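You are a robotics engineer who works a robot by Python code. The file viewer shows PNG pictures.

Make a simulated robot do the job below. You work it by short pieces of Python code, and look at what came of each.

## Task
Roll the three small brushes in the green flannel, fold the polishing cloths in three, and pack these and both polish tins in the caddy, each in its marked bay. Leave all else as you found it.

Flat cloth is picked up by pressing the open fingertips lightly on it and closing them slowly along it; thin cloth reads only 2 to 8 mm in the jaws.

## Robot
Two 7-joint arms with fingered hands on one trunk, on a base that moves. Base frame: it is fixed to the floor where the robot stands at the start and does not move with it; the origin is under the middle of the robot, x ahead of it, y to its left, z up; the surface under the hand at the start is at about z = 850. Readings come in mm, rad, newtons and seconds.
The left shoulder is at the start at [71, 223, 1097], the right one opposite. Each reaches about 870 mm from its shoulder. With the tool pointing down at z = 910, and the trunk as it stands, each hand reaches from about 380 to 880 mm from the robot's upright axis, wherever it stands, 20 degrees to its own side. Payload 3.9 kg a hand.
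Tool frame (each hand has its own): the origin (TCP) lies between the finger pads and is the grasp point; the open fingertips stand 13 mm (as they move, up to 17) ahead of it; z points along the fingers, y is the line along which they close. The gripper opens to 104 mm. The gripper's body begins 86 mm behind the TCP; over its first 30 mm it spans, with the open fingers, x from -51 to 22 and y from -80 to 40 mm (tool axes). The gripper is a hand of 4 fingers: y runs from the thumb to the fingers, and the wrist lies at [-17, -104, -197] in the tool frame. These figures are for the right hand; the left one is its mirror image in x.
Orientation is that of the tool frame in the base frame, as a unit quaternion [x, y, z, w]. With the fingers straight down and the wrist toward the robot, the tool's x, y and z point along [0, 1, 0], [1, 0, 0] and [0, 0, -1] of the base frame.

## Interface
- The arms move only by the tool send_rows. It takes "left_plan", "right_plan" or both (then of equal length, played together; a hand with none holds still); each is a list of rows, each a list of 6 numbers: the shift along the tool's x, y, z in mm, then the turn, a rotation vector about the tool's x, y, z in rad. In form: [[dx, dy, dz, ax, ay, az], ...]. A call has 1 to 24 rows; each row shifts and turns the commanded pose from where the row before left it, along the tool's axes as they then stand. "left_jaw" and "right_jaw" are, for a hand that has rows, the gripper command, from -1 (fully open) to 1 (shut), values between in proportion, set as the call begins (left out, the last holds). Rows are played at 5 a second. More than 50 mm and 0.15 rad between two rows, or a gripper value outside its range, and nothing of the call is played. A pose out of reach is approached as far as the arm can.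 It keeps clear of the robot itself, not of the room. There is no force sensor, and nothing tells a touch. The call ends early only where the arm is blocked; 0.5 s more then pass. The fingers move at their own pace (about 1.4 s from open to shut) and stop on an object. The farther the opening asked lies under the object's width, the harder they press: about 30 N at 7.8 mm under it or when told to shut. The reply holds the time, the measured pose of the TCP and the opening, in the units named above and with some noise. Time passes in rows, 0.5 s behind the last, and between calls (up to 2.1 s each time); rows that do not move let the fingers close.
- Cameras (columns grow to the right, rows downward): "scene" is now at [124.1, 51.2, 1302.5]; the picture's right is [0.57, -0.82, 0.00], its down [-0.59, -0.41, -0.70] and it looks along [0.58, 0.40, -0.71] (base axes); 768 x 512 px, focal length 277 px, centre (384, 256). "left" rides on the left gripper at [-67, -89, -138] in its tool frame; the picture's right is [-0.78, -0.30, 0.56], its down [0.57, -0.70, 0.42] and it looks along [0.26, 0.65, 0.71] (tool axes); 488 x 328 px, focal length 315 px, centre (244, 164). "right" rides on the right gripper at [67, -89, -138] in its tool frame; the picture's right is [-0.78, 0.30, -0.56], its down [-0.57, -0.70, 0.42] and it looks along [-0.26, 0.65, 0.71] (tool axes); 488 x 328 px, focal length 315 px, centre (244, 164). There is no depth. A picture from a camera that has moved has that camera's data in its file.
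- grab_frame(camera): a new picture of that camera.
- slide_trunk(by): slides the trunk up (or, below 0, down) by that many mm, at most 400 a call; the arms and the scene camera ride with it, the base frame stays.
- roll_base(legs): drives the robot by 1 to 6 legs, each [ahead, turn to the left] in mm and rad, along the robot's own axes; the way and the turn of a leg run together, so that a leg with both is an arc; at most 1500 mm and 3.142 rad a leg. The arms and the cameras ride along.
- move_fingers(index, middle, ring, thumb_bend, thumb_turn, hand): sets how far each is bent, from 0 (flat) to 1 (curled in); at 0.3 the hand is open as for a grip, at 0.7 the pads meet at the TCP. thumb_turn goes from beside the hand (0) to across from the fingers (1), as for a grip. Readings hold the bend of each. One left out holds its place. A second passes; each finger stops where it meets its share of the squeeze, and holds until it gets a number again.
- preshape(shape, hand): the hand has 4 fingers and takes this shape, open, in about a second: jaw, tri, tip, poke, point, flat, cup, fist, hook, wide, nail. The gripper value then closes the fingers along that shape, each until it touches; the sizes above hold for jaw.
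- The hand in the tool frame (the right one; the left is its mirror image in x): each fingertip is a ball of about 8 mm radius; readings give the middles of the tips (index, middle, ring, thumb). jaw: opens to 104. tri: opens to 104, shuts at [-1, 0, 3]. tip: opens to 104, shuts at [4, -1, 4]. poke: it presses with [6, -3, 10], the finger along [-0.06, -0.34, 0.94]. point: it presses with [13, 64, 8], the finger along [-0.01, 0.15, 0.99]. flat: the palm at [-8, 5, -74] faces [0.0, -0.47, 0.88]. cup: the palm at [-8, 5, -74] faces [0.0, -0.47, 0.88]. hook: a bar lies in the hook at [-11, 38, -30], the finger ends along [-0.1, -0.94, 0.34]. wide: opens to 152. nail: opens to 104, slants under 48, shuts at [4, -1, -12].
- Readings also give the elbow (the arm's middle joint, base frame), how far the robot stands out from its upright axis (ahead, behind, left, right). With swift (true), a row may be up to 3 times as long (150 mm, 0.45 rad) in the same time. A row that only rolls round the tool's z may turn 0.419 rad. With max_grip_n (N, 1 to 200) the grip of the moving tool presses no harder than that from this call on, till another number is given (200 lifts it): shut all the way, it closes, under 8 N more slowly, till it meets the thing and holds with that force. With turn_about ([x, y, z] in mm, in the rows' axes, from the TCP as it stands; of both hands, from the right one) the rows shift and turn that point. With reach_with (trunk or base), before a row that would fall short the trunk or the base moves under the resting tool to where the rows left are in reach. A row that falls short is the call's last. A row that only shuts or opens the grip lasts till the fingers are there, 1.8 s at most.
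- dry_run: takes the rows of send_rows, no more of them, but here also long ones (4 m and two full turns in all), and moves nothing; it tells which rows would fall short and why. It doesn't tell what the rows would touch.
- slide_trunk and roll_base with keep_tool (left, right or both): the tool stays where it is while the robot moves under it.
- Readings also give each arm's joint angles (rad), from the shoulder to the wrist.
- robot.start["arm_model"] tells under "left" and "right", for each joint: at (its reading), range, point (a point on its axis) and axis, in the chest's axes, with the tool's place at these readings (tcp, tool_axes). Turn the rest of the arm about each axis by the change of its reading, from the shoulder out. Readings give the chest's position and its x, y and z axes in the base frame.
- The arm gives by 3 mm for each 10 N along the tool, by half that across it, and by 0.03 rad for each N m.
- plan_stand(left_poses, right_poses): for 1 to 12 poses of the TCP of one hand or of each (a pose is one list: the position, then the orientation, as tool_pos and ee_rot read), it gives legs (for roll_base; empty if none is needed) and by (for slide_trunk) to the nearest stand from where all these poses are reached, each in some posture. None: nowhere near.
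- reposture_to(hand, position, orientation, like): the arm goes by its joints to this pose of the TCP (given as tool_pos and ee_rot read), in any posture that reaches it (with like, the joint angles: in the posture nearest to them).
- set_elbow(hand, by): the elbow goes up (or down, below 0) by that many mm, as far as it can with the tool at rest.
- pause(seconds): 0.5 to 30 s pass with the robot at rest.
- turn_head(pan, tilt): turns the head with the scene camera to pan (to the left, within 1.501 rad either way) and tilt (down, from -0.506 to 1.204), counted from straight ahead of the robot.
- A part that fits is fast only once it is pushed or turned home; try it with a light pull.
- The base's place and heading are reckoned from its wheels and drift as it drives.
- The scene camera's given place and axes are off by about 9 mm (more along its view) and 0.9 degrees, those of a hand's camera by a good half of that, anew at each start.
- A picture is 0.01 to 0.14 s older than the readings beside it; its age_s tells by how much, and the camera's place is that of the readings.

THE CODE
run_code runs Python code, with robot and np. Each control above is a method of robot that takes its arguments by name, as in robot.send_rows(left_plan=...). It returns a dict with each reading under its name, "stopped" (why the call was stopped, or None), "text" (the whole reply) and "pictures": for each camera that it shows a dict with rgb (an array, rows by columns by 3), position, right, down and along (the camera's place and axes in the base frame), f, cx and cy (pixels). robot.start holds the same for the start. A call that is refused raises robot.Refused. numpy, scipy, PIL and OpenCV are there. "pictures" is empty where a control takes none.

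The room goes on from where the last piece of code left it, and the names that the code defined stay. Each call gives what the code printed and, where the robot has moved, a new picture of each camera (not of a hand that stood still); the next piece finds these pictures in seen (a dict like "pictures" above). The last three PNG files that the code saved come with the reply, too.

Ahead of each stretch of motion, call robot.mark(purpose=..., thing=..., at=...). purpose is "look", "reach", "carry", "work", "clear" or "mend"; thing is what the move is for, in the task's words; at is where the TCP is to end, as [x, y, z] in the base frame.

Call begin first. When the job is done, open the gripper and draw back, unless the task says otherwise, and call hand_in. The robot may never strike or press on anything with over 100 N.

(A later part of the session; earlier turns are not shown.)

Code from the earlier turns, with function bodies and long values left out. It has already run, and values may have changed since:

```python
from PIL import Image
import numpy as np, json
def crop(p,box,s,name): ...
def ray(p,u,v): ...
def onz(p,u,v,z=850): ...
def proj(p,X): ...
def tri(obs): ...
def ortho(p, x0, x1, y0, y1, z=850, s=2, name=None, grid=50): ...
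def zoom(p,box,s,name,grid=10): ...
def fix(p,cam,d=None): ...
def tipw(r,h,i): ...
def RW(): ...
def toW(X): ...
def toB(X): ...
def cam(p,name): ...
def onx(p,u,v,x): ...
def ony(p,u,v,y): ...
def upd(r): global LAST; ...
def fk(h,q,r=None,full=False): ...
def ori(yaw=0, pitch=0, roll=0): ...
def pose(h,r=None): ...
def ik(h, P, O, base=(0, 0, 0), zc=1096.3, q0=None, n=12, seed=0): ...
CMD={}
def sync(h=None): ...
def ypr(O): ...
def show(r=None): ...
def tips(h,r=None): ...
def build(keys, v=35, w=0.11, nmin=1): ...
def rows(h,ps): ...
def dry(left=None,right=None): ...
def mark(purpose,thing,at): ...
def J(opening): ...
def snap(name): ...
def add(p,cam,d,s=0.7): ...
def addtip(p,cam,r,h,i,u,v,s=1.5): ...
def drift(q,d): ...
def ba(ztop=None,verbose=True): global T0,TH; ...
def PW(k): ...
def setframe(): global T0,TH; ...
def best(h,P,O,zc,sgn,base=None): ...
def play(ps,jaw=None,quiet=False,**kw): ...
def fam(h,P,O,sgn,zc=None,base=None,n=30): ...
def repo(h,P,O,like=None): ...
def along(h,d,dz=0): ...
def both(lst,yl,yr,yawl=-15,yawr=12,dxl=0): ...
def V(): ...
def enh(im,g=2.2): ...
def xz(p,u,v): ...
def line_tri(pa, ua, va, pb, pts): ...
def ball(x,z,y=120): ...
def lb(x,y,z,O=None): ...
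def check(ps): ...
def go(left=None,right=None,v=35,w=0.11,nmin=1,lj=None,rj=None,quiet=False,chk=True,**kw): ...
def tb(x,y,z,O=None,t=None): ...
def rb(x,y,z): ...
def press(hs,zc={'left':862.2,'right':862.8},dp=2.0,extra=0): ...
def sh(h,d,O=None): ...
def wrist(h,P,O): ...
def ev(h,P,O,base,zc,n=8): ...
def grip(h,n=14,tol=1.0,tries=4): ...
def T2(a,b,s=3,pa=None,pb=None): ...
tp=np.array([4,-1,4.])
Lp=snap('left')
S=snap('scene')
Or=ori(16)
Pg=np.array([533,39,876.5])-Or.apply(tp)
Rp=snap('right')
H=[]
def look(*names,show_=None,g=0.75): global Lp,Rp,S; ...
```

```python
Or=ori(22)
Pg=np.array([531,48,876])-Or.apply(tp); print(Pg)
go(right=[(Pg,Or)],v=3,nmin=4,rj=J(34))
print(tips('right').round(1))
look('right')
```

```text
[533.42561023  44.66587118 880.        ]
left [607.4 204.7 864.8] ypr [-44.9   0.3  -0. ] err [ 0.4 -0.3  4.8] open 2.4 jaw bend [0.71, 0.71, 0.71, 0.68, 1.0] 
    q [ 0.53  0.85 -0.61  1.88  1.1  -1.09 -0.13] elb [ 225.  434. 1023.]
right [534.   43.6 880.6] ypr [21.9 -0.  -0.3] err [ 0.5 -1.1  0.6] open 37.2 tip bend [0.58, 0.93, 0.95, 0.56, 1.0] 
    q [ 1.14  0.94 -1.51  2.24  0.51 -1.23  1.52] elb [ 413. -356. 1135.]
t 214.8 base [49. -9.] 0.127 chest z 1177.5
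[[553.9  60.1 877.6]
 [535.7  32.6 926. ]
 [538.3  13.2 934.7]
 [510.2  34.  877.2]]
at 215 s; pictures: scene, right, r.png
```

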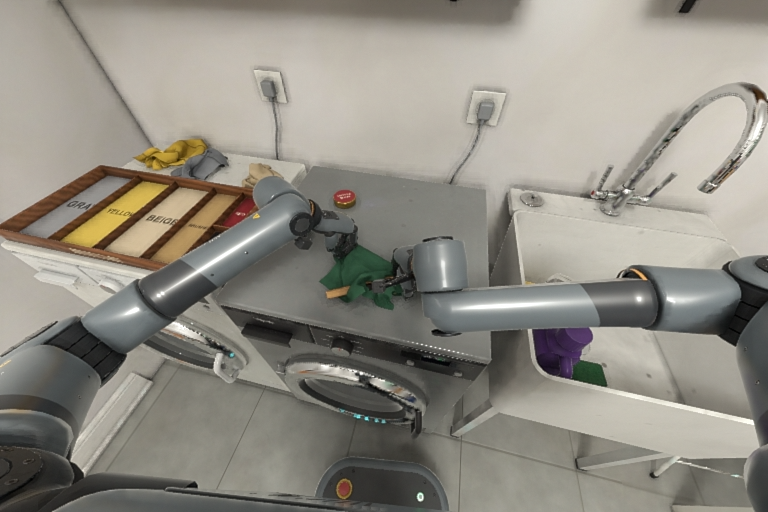

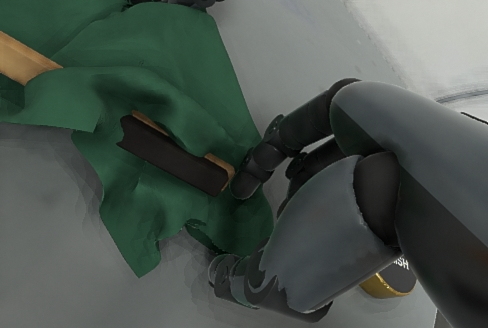

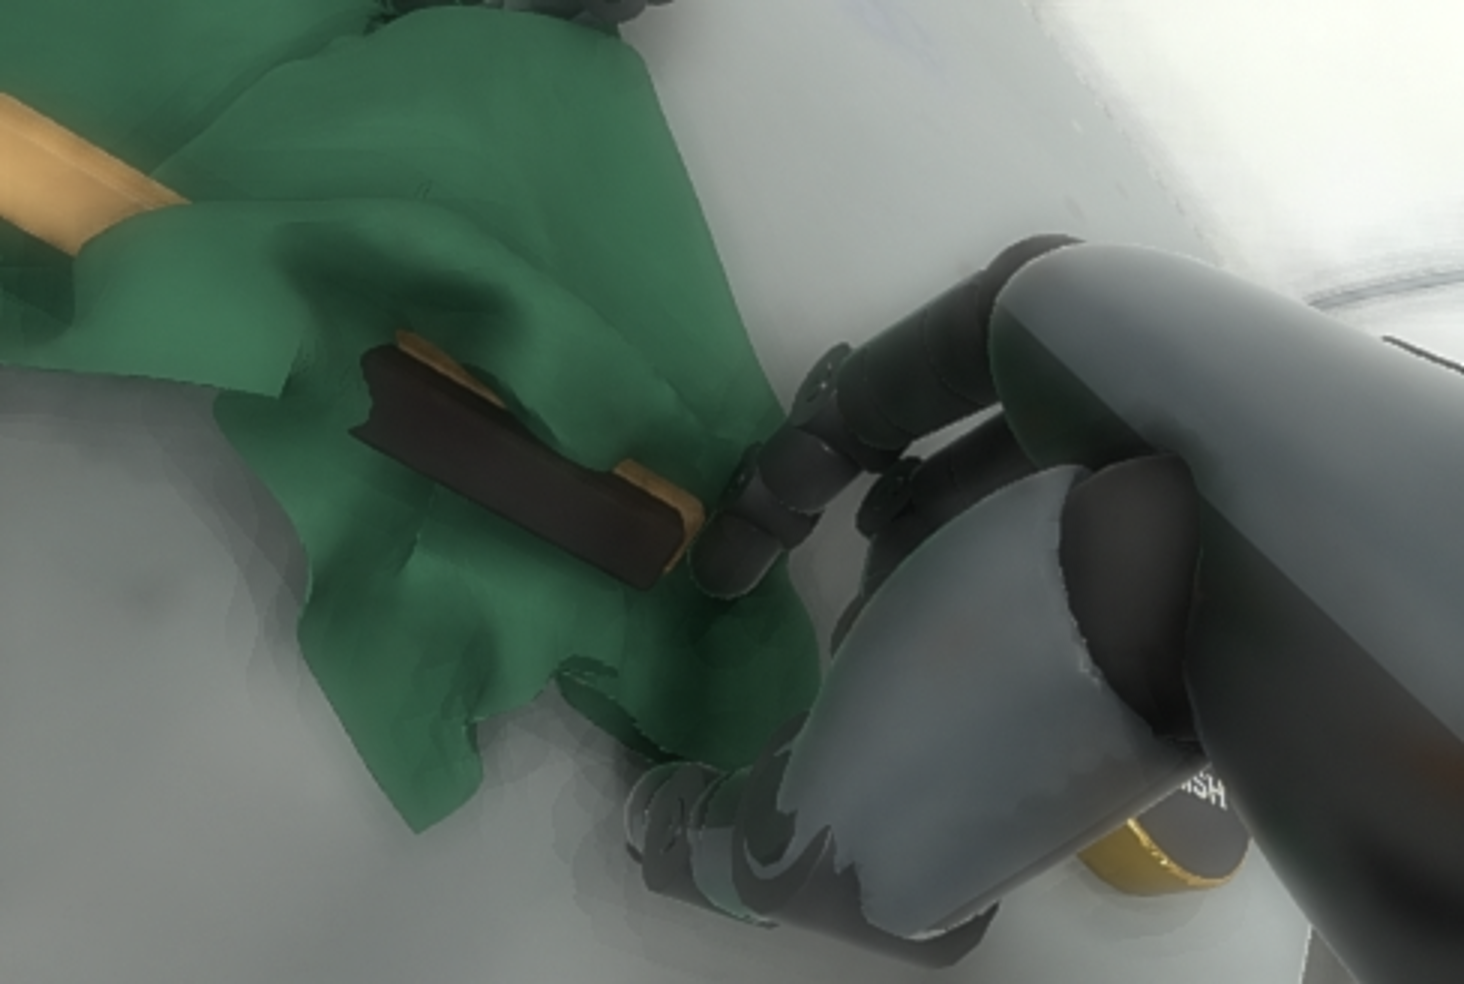

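```python
look('scene','left','right')
zoom(S,(310,235,430,325),9,'z.png')
```

```text
at 216 s; pictures: l.png, r.png, z.png
```

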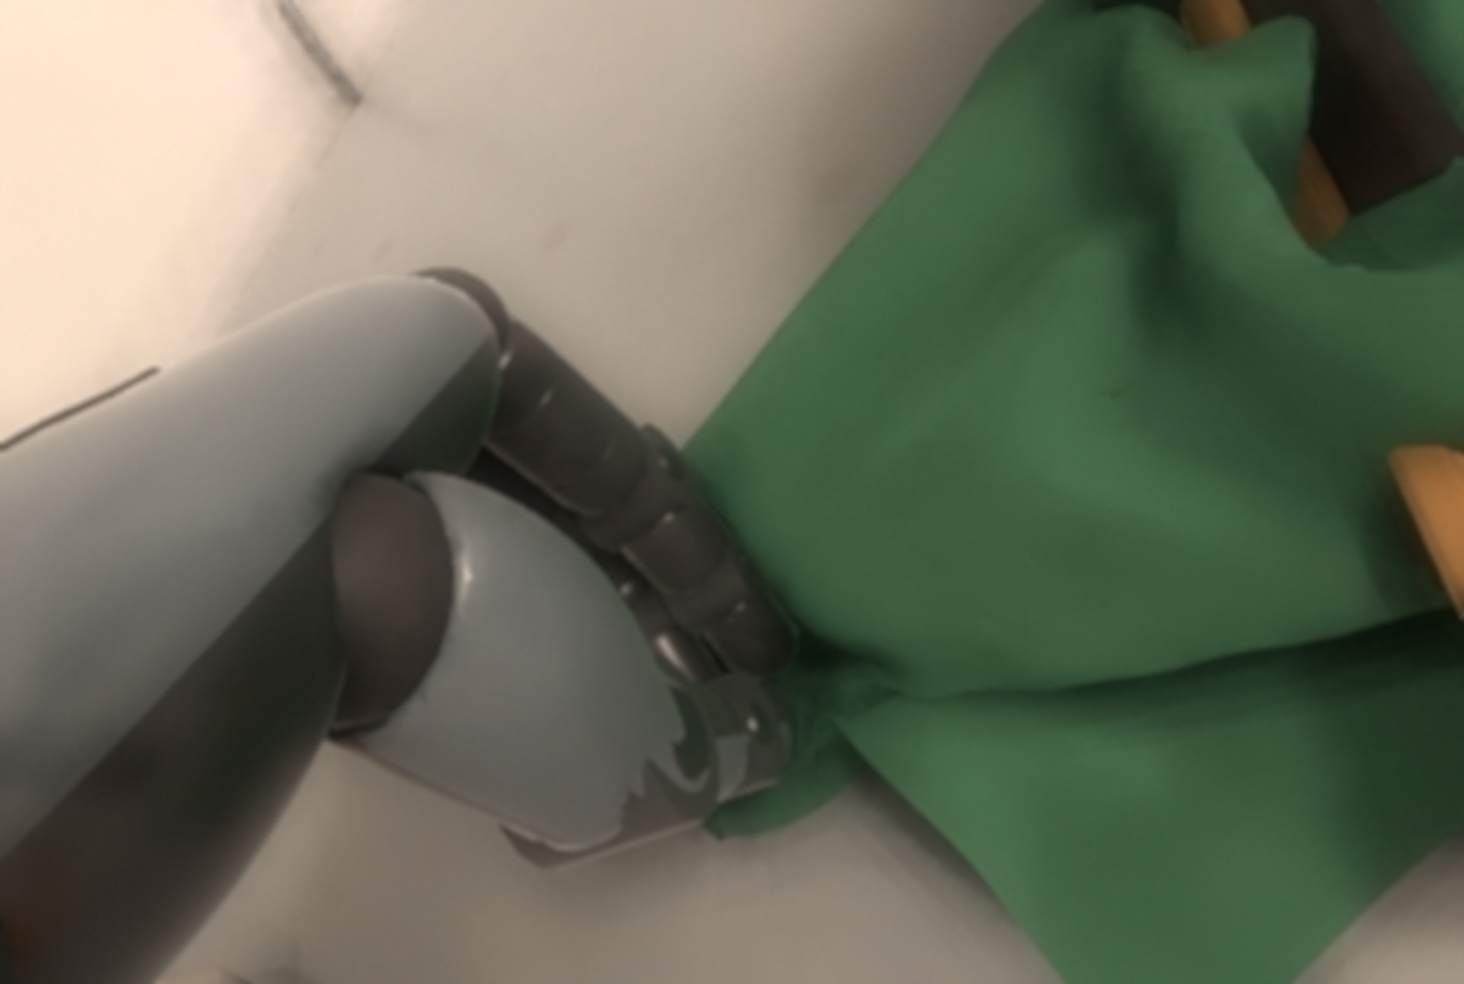

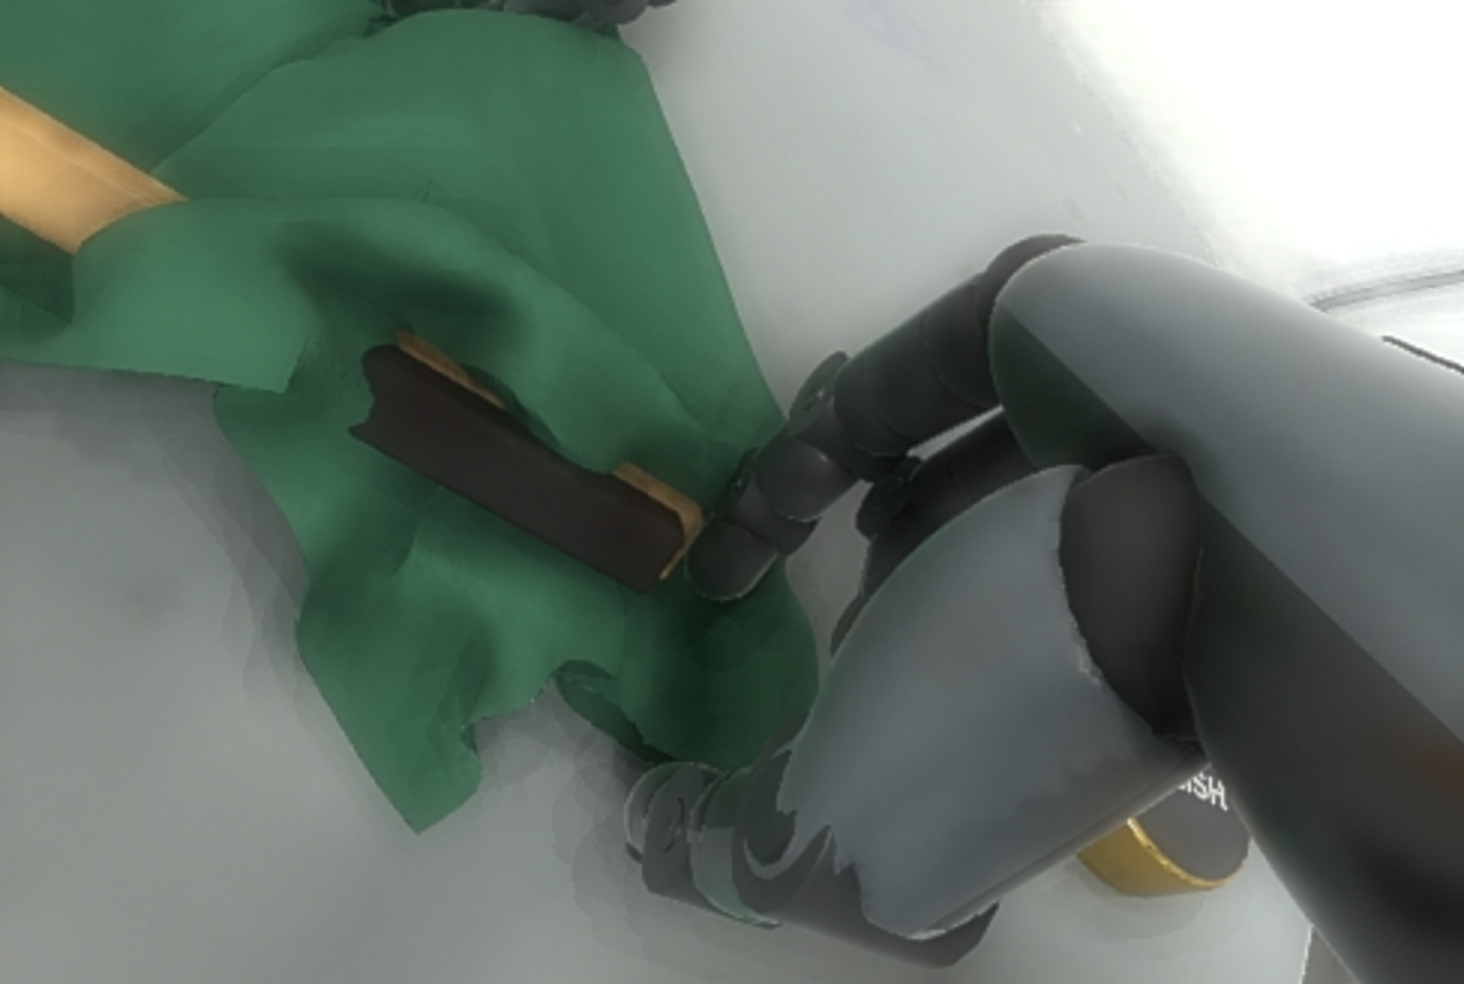

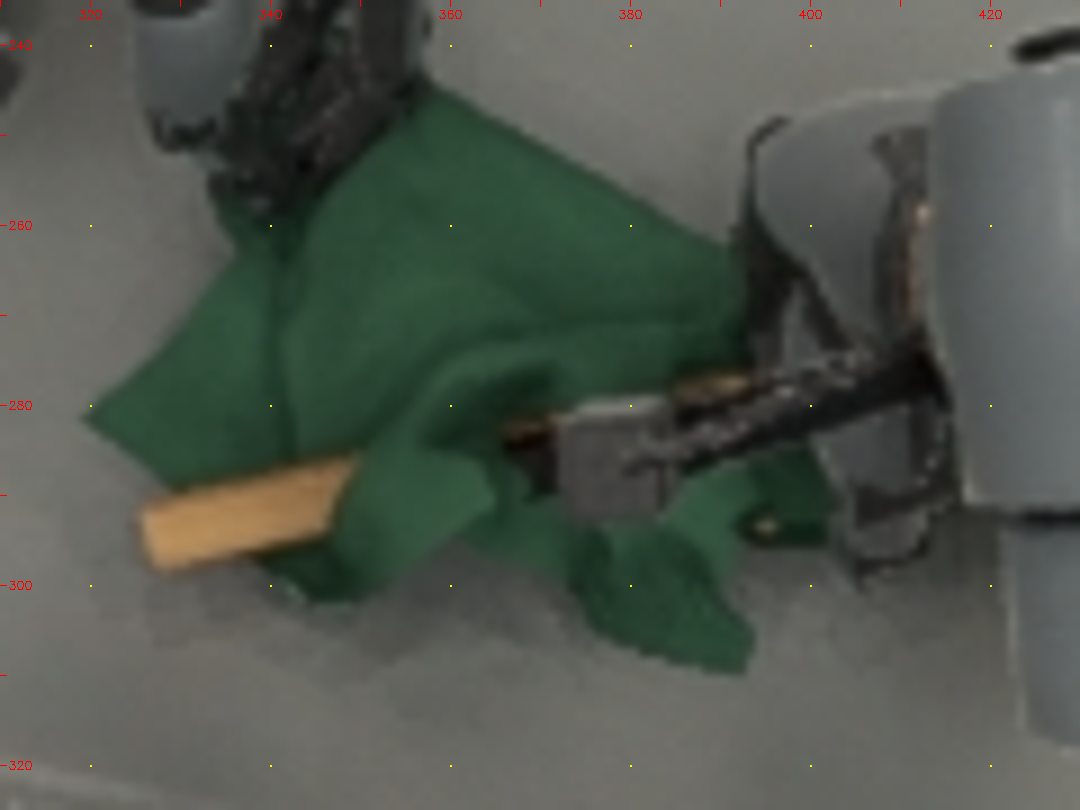

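```python
T2((350,430),(1455,162)); T2((397,343),(1350,212)); T2((186,202),(1392,452)); T2((595,471),(1310,22))
print(tri([(S,350,285.5),(Rp,186/3,202/3)]),tri([(S,346.5,293),(Rp,75/3,252/3)]), tri([(S,392.5,277.5),(Rp,700/3,512/3)]), tri([(S,392.5,309.5),(Rp,418/3,832/3)]))
for z in (880,890,900,910): print(z,onz(S,326,295,z).round(),onz(Rp,683/3,525/3,z).round(),onz(Rp,645/3,592/3,z).round())
```

```text
[505.1 116.2 882.8] [[5.5, -1.4], [6.6, 2.6]]
[517.  125.2 886.8] [[1.1, -0.3], [1.3, 0.6]]
[506.3 160.  883.2] [[5.3, -0.5], [6.4, 3.1]]
[528.6  90.1 890. ] [[-2.5, 0.8], [-2.6, -1.5]]
(array([498.8140324 , 154.12871065, 893.83444324]), [array([0. , 0.4]), array([ 1.2, -1.2])]) (array([487.47897842, 159.44356182, 880.07494433]), [array([0.1, 0.4]), array([ 1. , -1.6])]) (array([550.32670225,  72.18202312, 881.39785663]), [array([-0.3, -0.4]), array([-0.2,  1.8])]) (array([483.81626676,  58.95483464, 855.07835762]), [array([-0.5,  0.3]), array([2.5, 0.5])])
880 [474. 201. 880.] [547.  73. 880.] [530.  68. 880.]
890 [468. 197. 890.] [538.  73. 890.] [523.  68. 890.]
900 [462. 194. 900.] [530.  73. 900.] [515.  69. 900.]
910 [457. 190. 910.] [521.  74. 910.] [508.  70. 910.]
at 216 s; pictures: none, as the robot has not moved
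```

```python
Or=ori(14)
Pg=np.array([532,76,906])-Or.apply(tp); print(Pg)
go(right=[(CMD['right'][0]+[3,-2,22],ori(19)),(Pg,Or)],v=14,rj=J(40))
print(tips('right').round(1))
look('scene','left','right')
```

```text
[533.93798331  72.36073899 910.        ]
left [607.3 204.6 864.8] ypr [-44.9   0.3  -0. ] err [ 0.3 -0.4  4.8] open 2.4 jaw bend [0.71, 0.71, 0.71, 0.68, 1.0] 
    q [ 0.53  0.85 -0.61  1.88  1.1  -1.09 -0.13] elb [ 225.  437. 1024.]
right [533.4  73.  910.5] ypr [13.8  0.1  0.1] err [-0.5  0.6  0.5] open 39.8 tip bend [0.55, 0.93, 0.95, 0.54, 1.0] 
    q [ 1.21  0.82 -1.46  2.2   0.59 -1.41  1.65] elb [ 430. -317. 1140.]
t 217.2 base [49. -9.] 0.127 chest z 1177.2
[[557.1  88.3 906.3]
 [533.6  61.6 955.9]
 [533.5  41.9 964.5]
 [505.4  66.  907.3]]
at 217 s; pictures: scene, right, l.png, r.png
```

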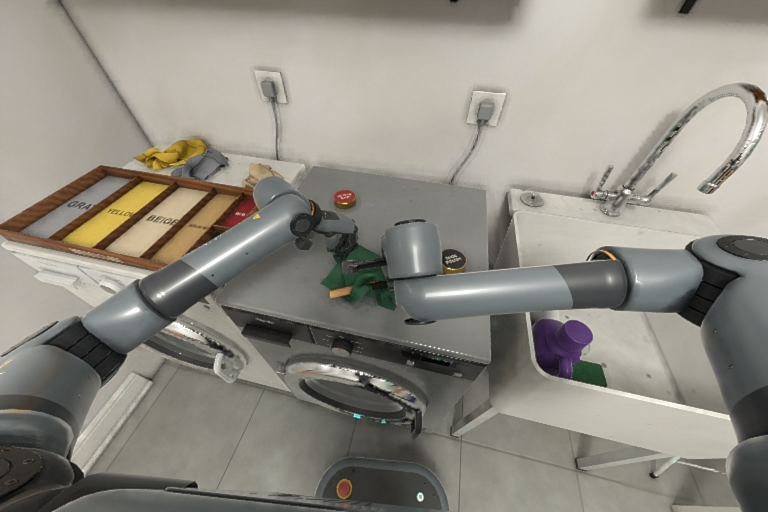

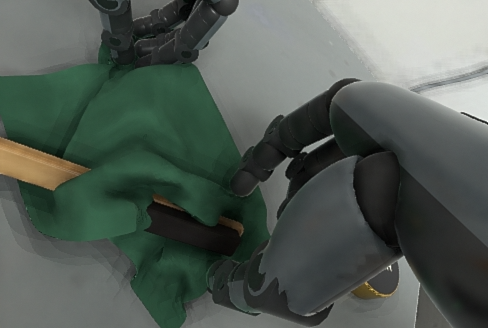

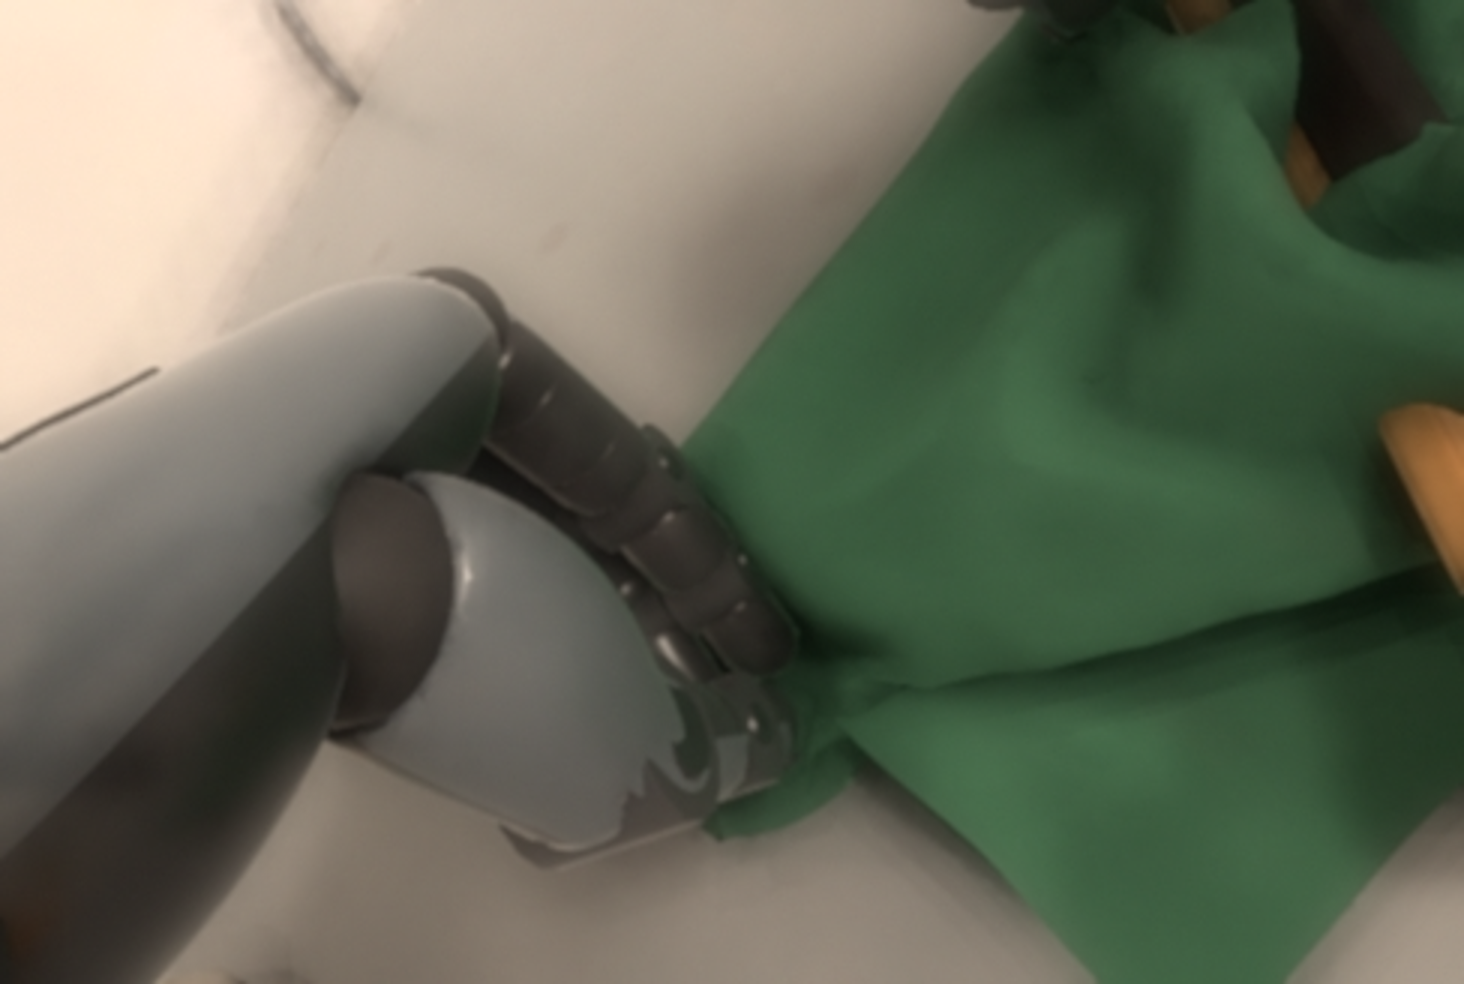

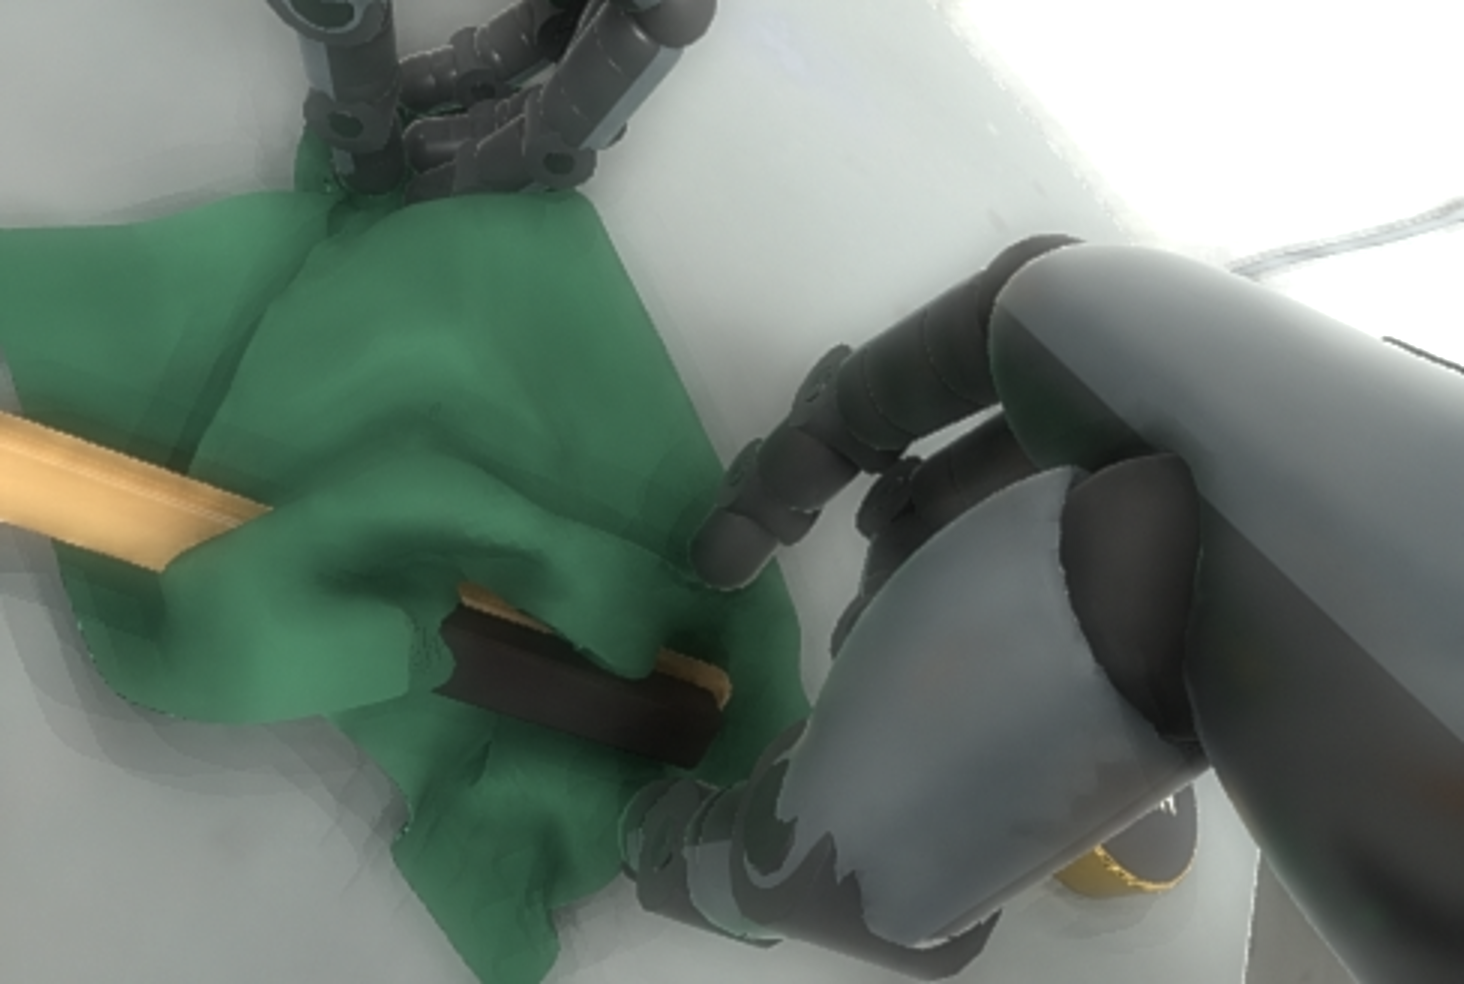

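```python
look('scene','left','right')
zoom(S,(310,235,430,325),9,'z.png')
T2((458,592),(1332,182)); T2((272,510),(1382,412)); T2((436,690),(1450,122))
```

```text
[520.2 119.5 887.2] [[-0.1, 0.0], [-0.1, -0.0]]
[510.1 151.9 880.6] [[0.5, -0.2], [0.7, 0.4]]
[507.2 109.2 883.8] [[2.4, -1.2], [3.5, 1.3]]
at 217 s; pictures: l.png, r.png, z.png
```

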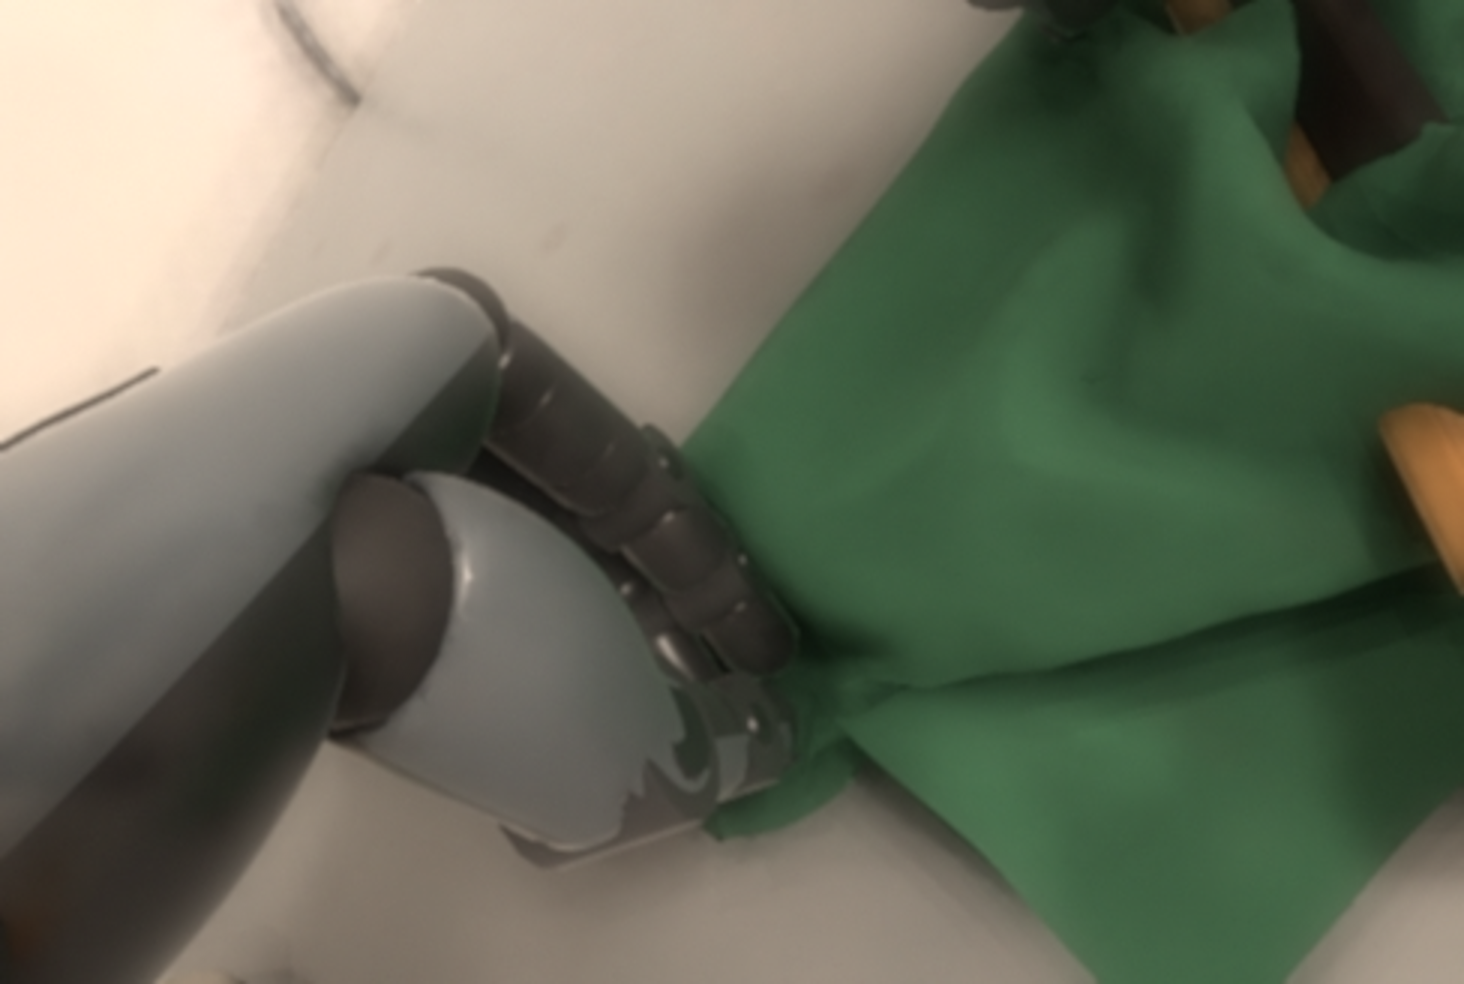

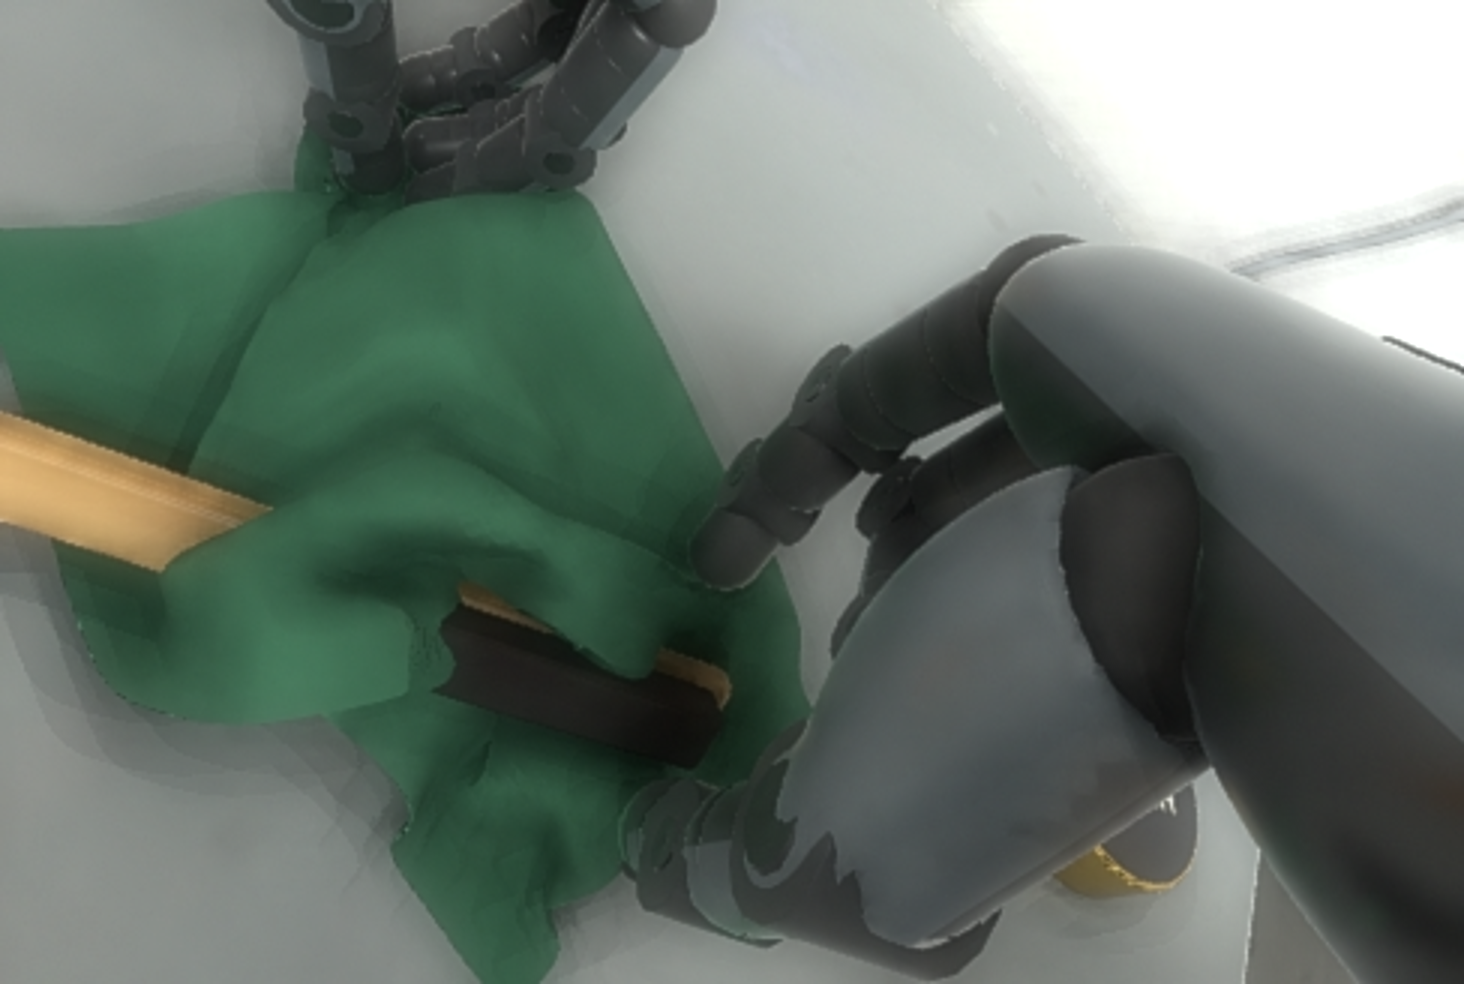

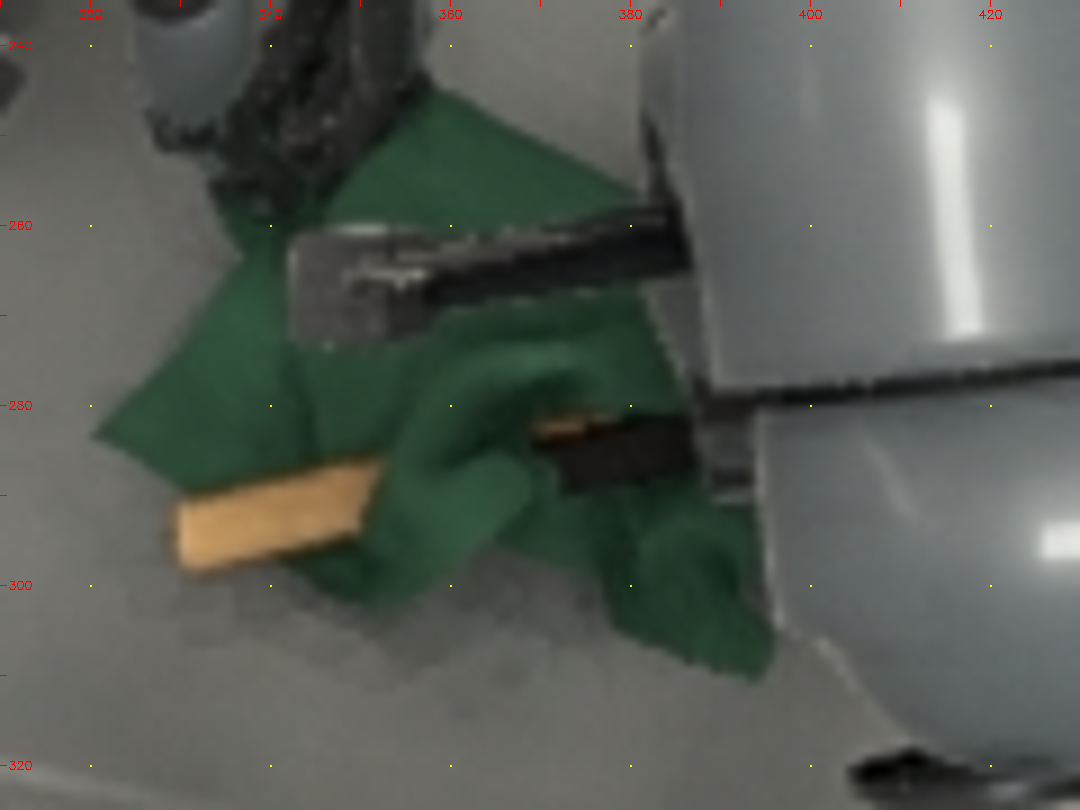

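```python
for z in (876,880,884,888,892): print(z,'junc R',onz(Rp,718/3,700/3,z)[:2].round(1),'tiplow R',onz(Rp,697/3,767/3,z)[:2].round(1),'wood',onz(Rp,731/3,685/3,z)[:2].round(1),'tongue edge',onz(Rp,657/3,660/3,z)[:2].round(1),'L',onz(Lp,1180/3,32/3,z)[:2].round(1))
print(tri([(S,352.5,286),(Rp,272/3,510/3)]),tri([(S,349.5,293.5),(Rp,162/3,572/3)]),tri([(S,369.5,283),(Rp,459/3,590/3)]),tri([(S,373,289.5),(Rp,436/3,690/3)]))
print(tri([(Lp,1183/3,33/3),(Rp,660/3,650/3)]))
```

```text
876 junc R [551.9  63.7] tiplow R [536.4  59.3] wood [557.2  63.2] tongue edge [547.9  80.1] L [552.4  71.7]
880 junc R [549.1  65. ] tiplow R [534.   60.6] wood [554.3  64.5] tongue edge [545.2  80.9] L [550.6  76.3]
884 junc R [546.4  66.3] tiplow R [531.6  62. ] wood [551.4  65.8] tongue edge [542.6  81.8] L [548.8  80.9]
888 junc R [543.6  67.5] tiplow R [529.2  63.4] wood [548.5  67. ] tongue edge [539.9  82.7] L [547.   85.5]
892 junc R [540.8  68.8] tiplow R [526.8  64.7] wood [545.7  68.3] tongue edge [537.2  83.6] L [545.2  90.1]
(array([511.8430592 , 153.41300345, 876.04892937]), [array([0.2, 0. ]), array([-0.7, -0.5])]) (array([491.01907405, 154.62219074, 876.78746737]), [array([-0.1, -0. ]), array([0.3, 0.2])]) (array([527.11318638, 119.44755254, 876.25422037]), [array([-0.2,  0.2]), array([ 0.9, -0.2])]) (array([509.62096918, 108.21682749, 878.27534862]), [array([-0.6,  0.5]), array([ 3.2, -0.3])])
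(array([546.89947748,  82.02463529, 883.51909312]), [array([2.7, 1.3]), array([ 2. , -1.3])])
at 217 s; pictures: none, as the robot has not moved
```

```python
Or=ori(14)
Pg=np.array([537.5,73.5,882])-Or.apply(tp); print(Pg)
go(right=[(Pg+[0,0,17],Or),(Pg,Or)],v=[6,8],rj=J(29),quiet=True)
look('right'); import shutil; shutil.copy('r.png','r0.png')
print(tips('right').round(1))
go(right=[CMD['right']],rj=1,max_grip_n=18)
print(tips('right').round(1))
look('right')
```

```text
[539.43798331  69.86073899 886.        ]
[[553.9  82.2 887.2]
 [539.4  59.1 935.8]
 [539.3  39.4 944.3]
 [517.4  65.2 887.4]]
left [607.2 204.6 864.7] ypr [-44.8   0.3   0.1] err [ 0.2 -0.4  4.7] open 2.4 jaw bend [0.71, 0.71, 0.71, 0.68, 1.0] 
    q [ 0.53  0.85 -0.61  1.88  1.1  -1.09 -0.13] elb [ 225.  437. 1024.]
right [540.5  69.9 887.6] ypr [13.8  0.2  0.1] err [1.1 0.  1.6] open 3.0 tip bend [0.64, 0.93, 0.95, 0.65, 1.0] 
    q [ 1.17  0.81 -1.49  2.16  0.54 -1.37  1.65] elb [ 431. -320. 1129.]
t 221.6 base [49. -9.] 0.127 chest z 1177.8
[[548.8  78.3 881.8]
 [540.6  58.5 933. ]
 [540.4  38.8 941.5]
 [520.5  64.5 882.8]]
at 222 s; pictures: scene, right, r0.png, r.png
```

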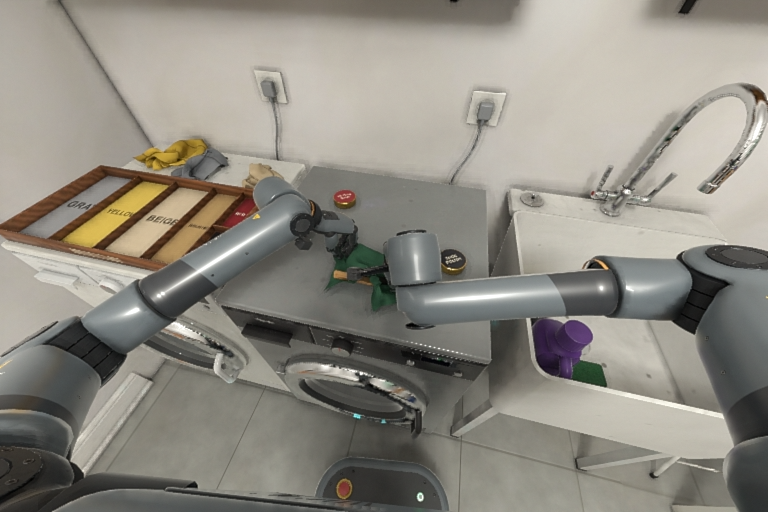

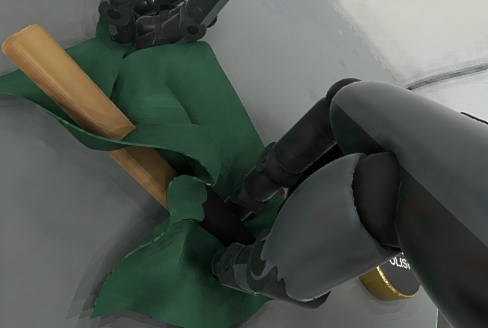

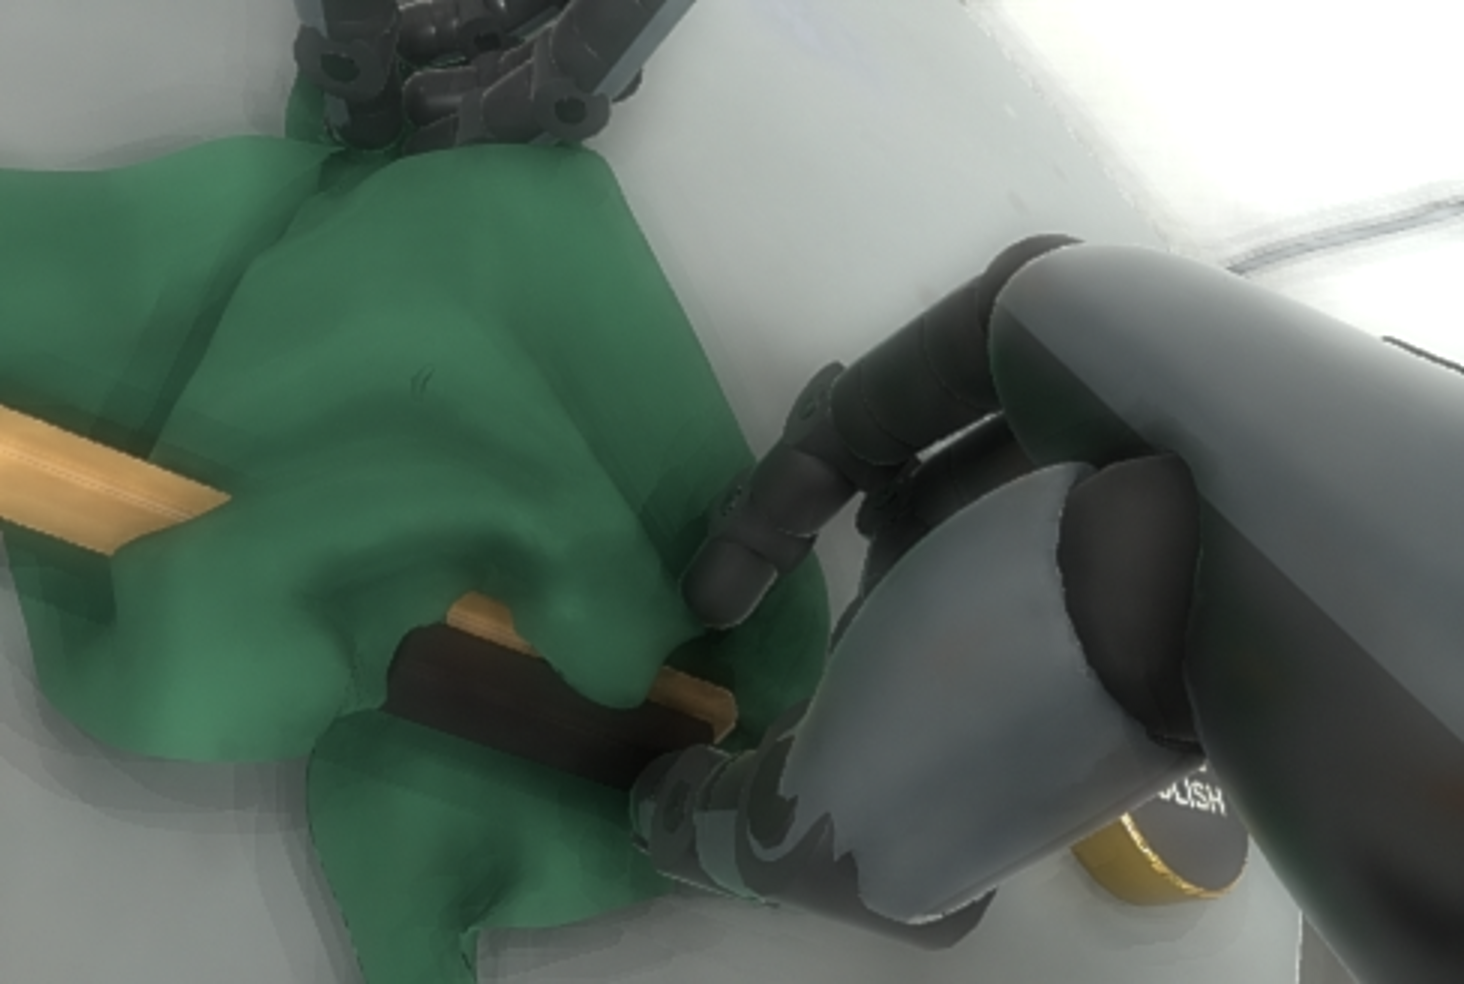

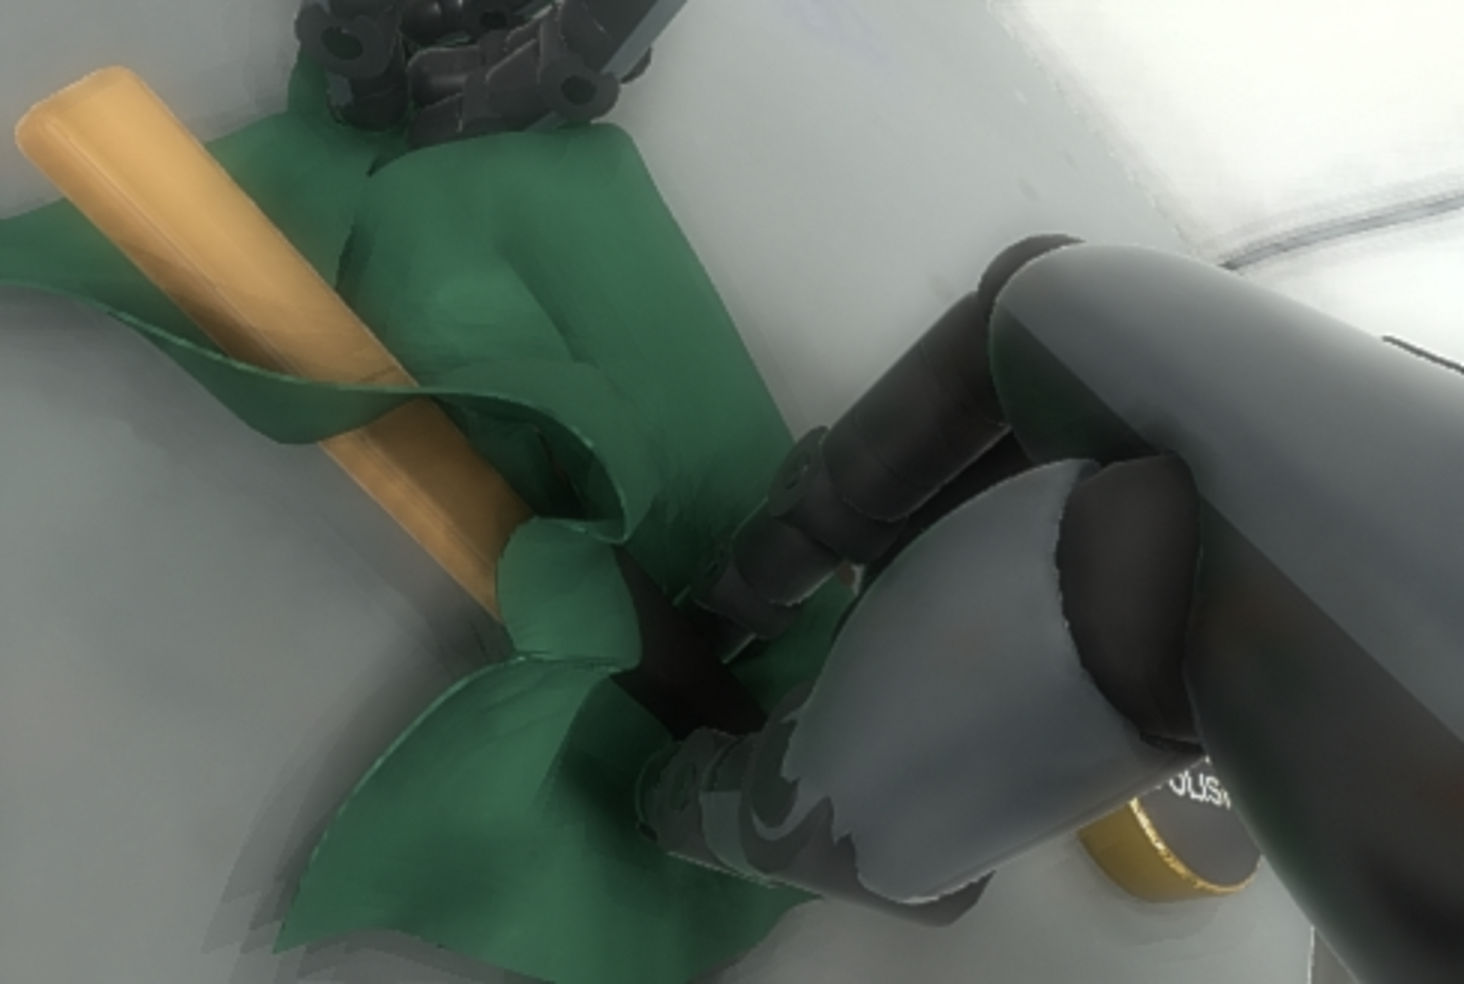

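```python
look('scene','left','right')
zoom(S,(310,235,430,325),9,'z.png')
r=robot.grab_frame(camera='right'); print(r.keys()); print(r['text'][:600])
```

```text
dict_keys(['stopped', 'text', 'taken', 'pictures'])
taken
at 228 s; pictures: l.png, r.png, z.png
```

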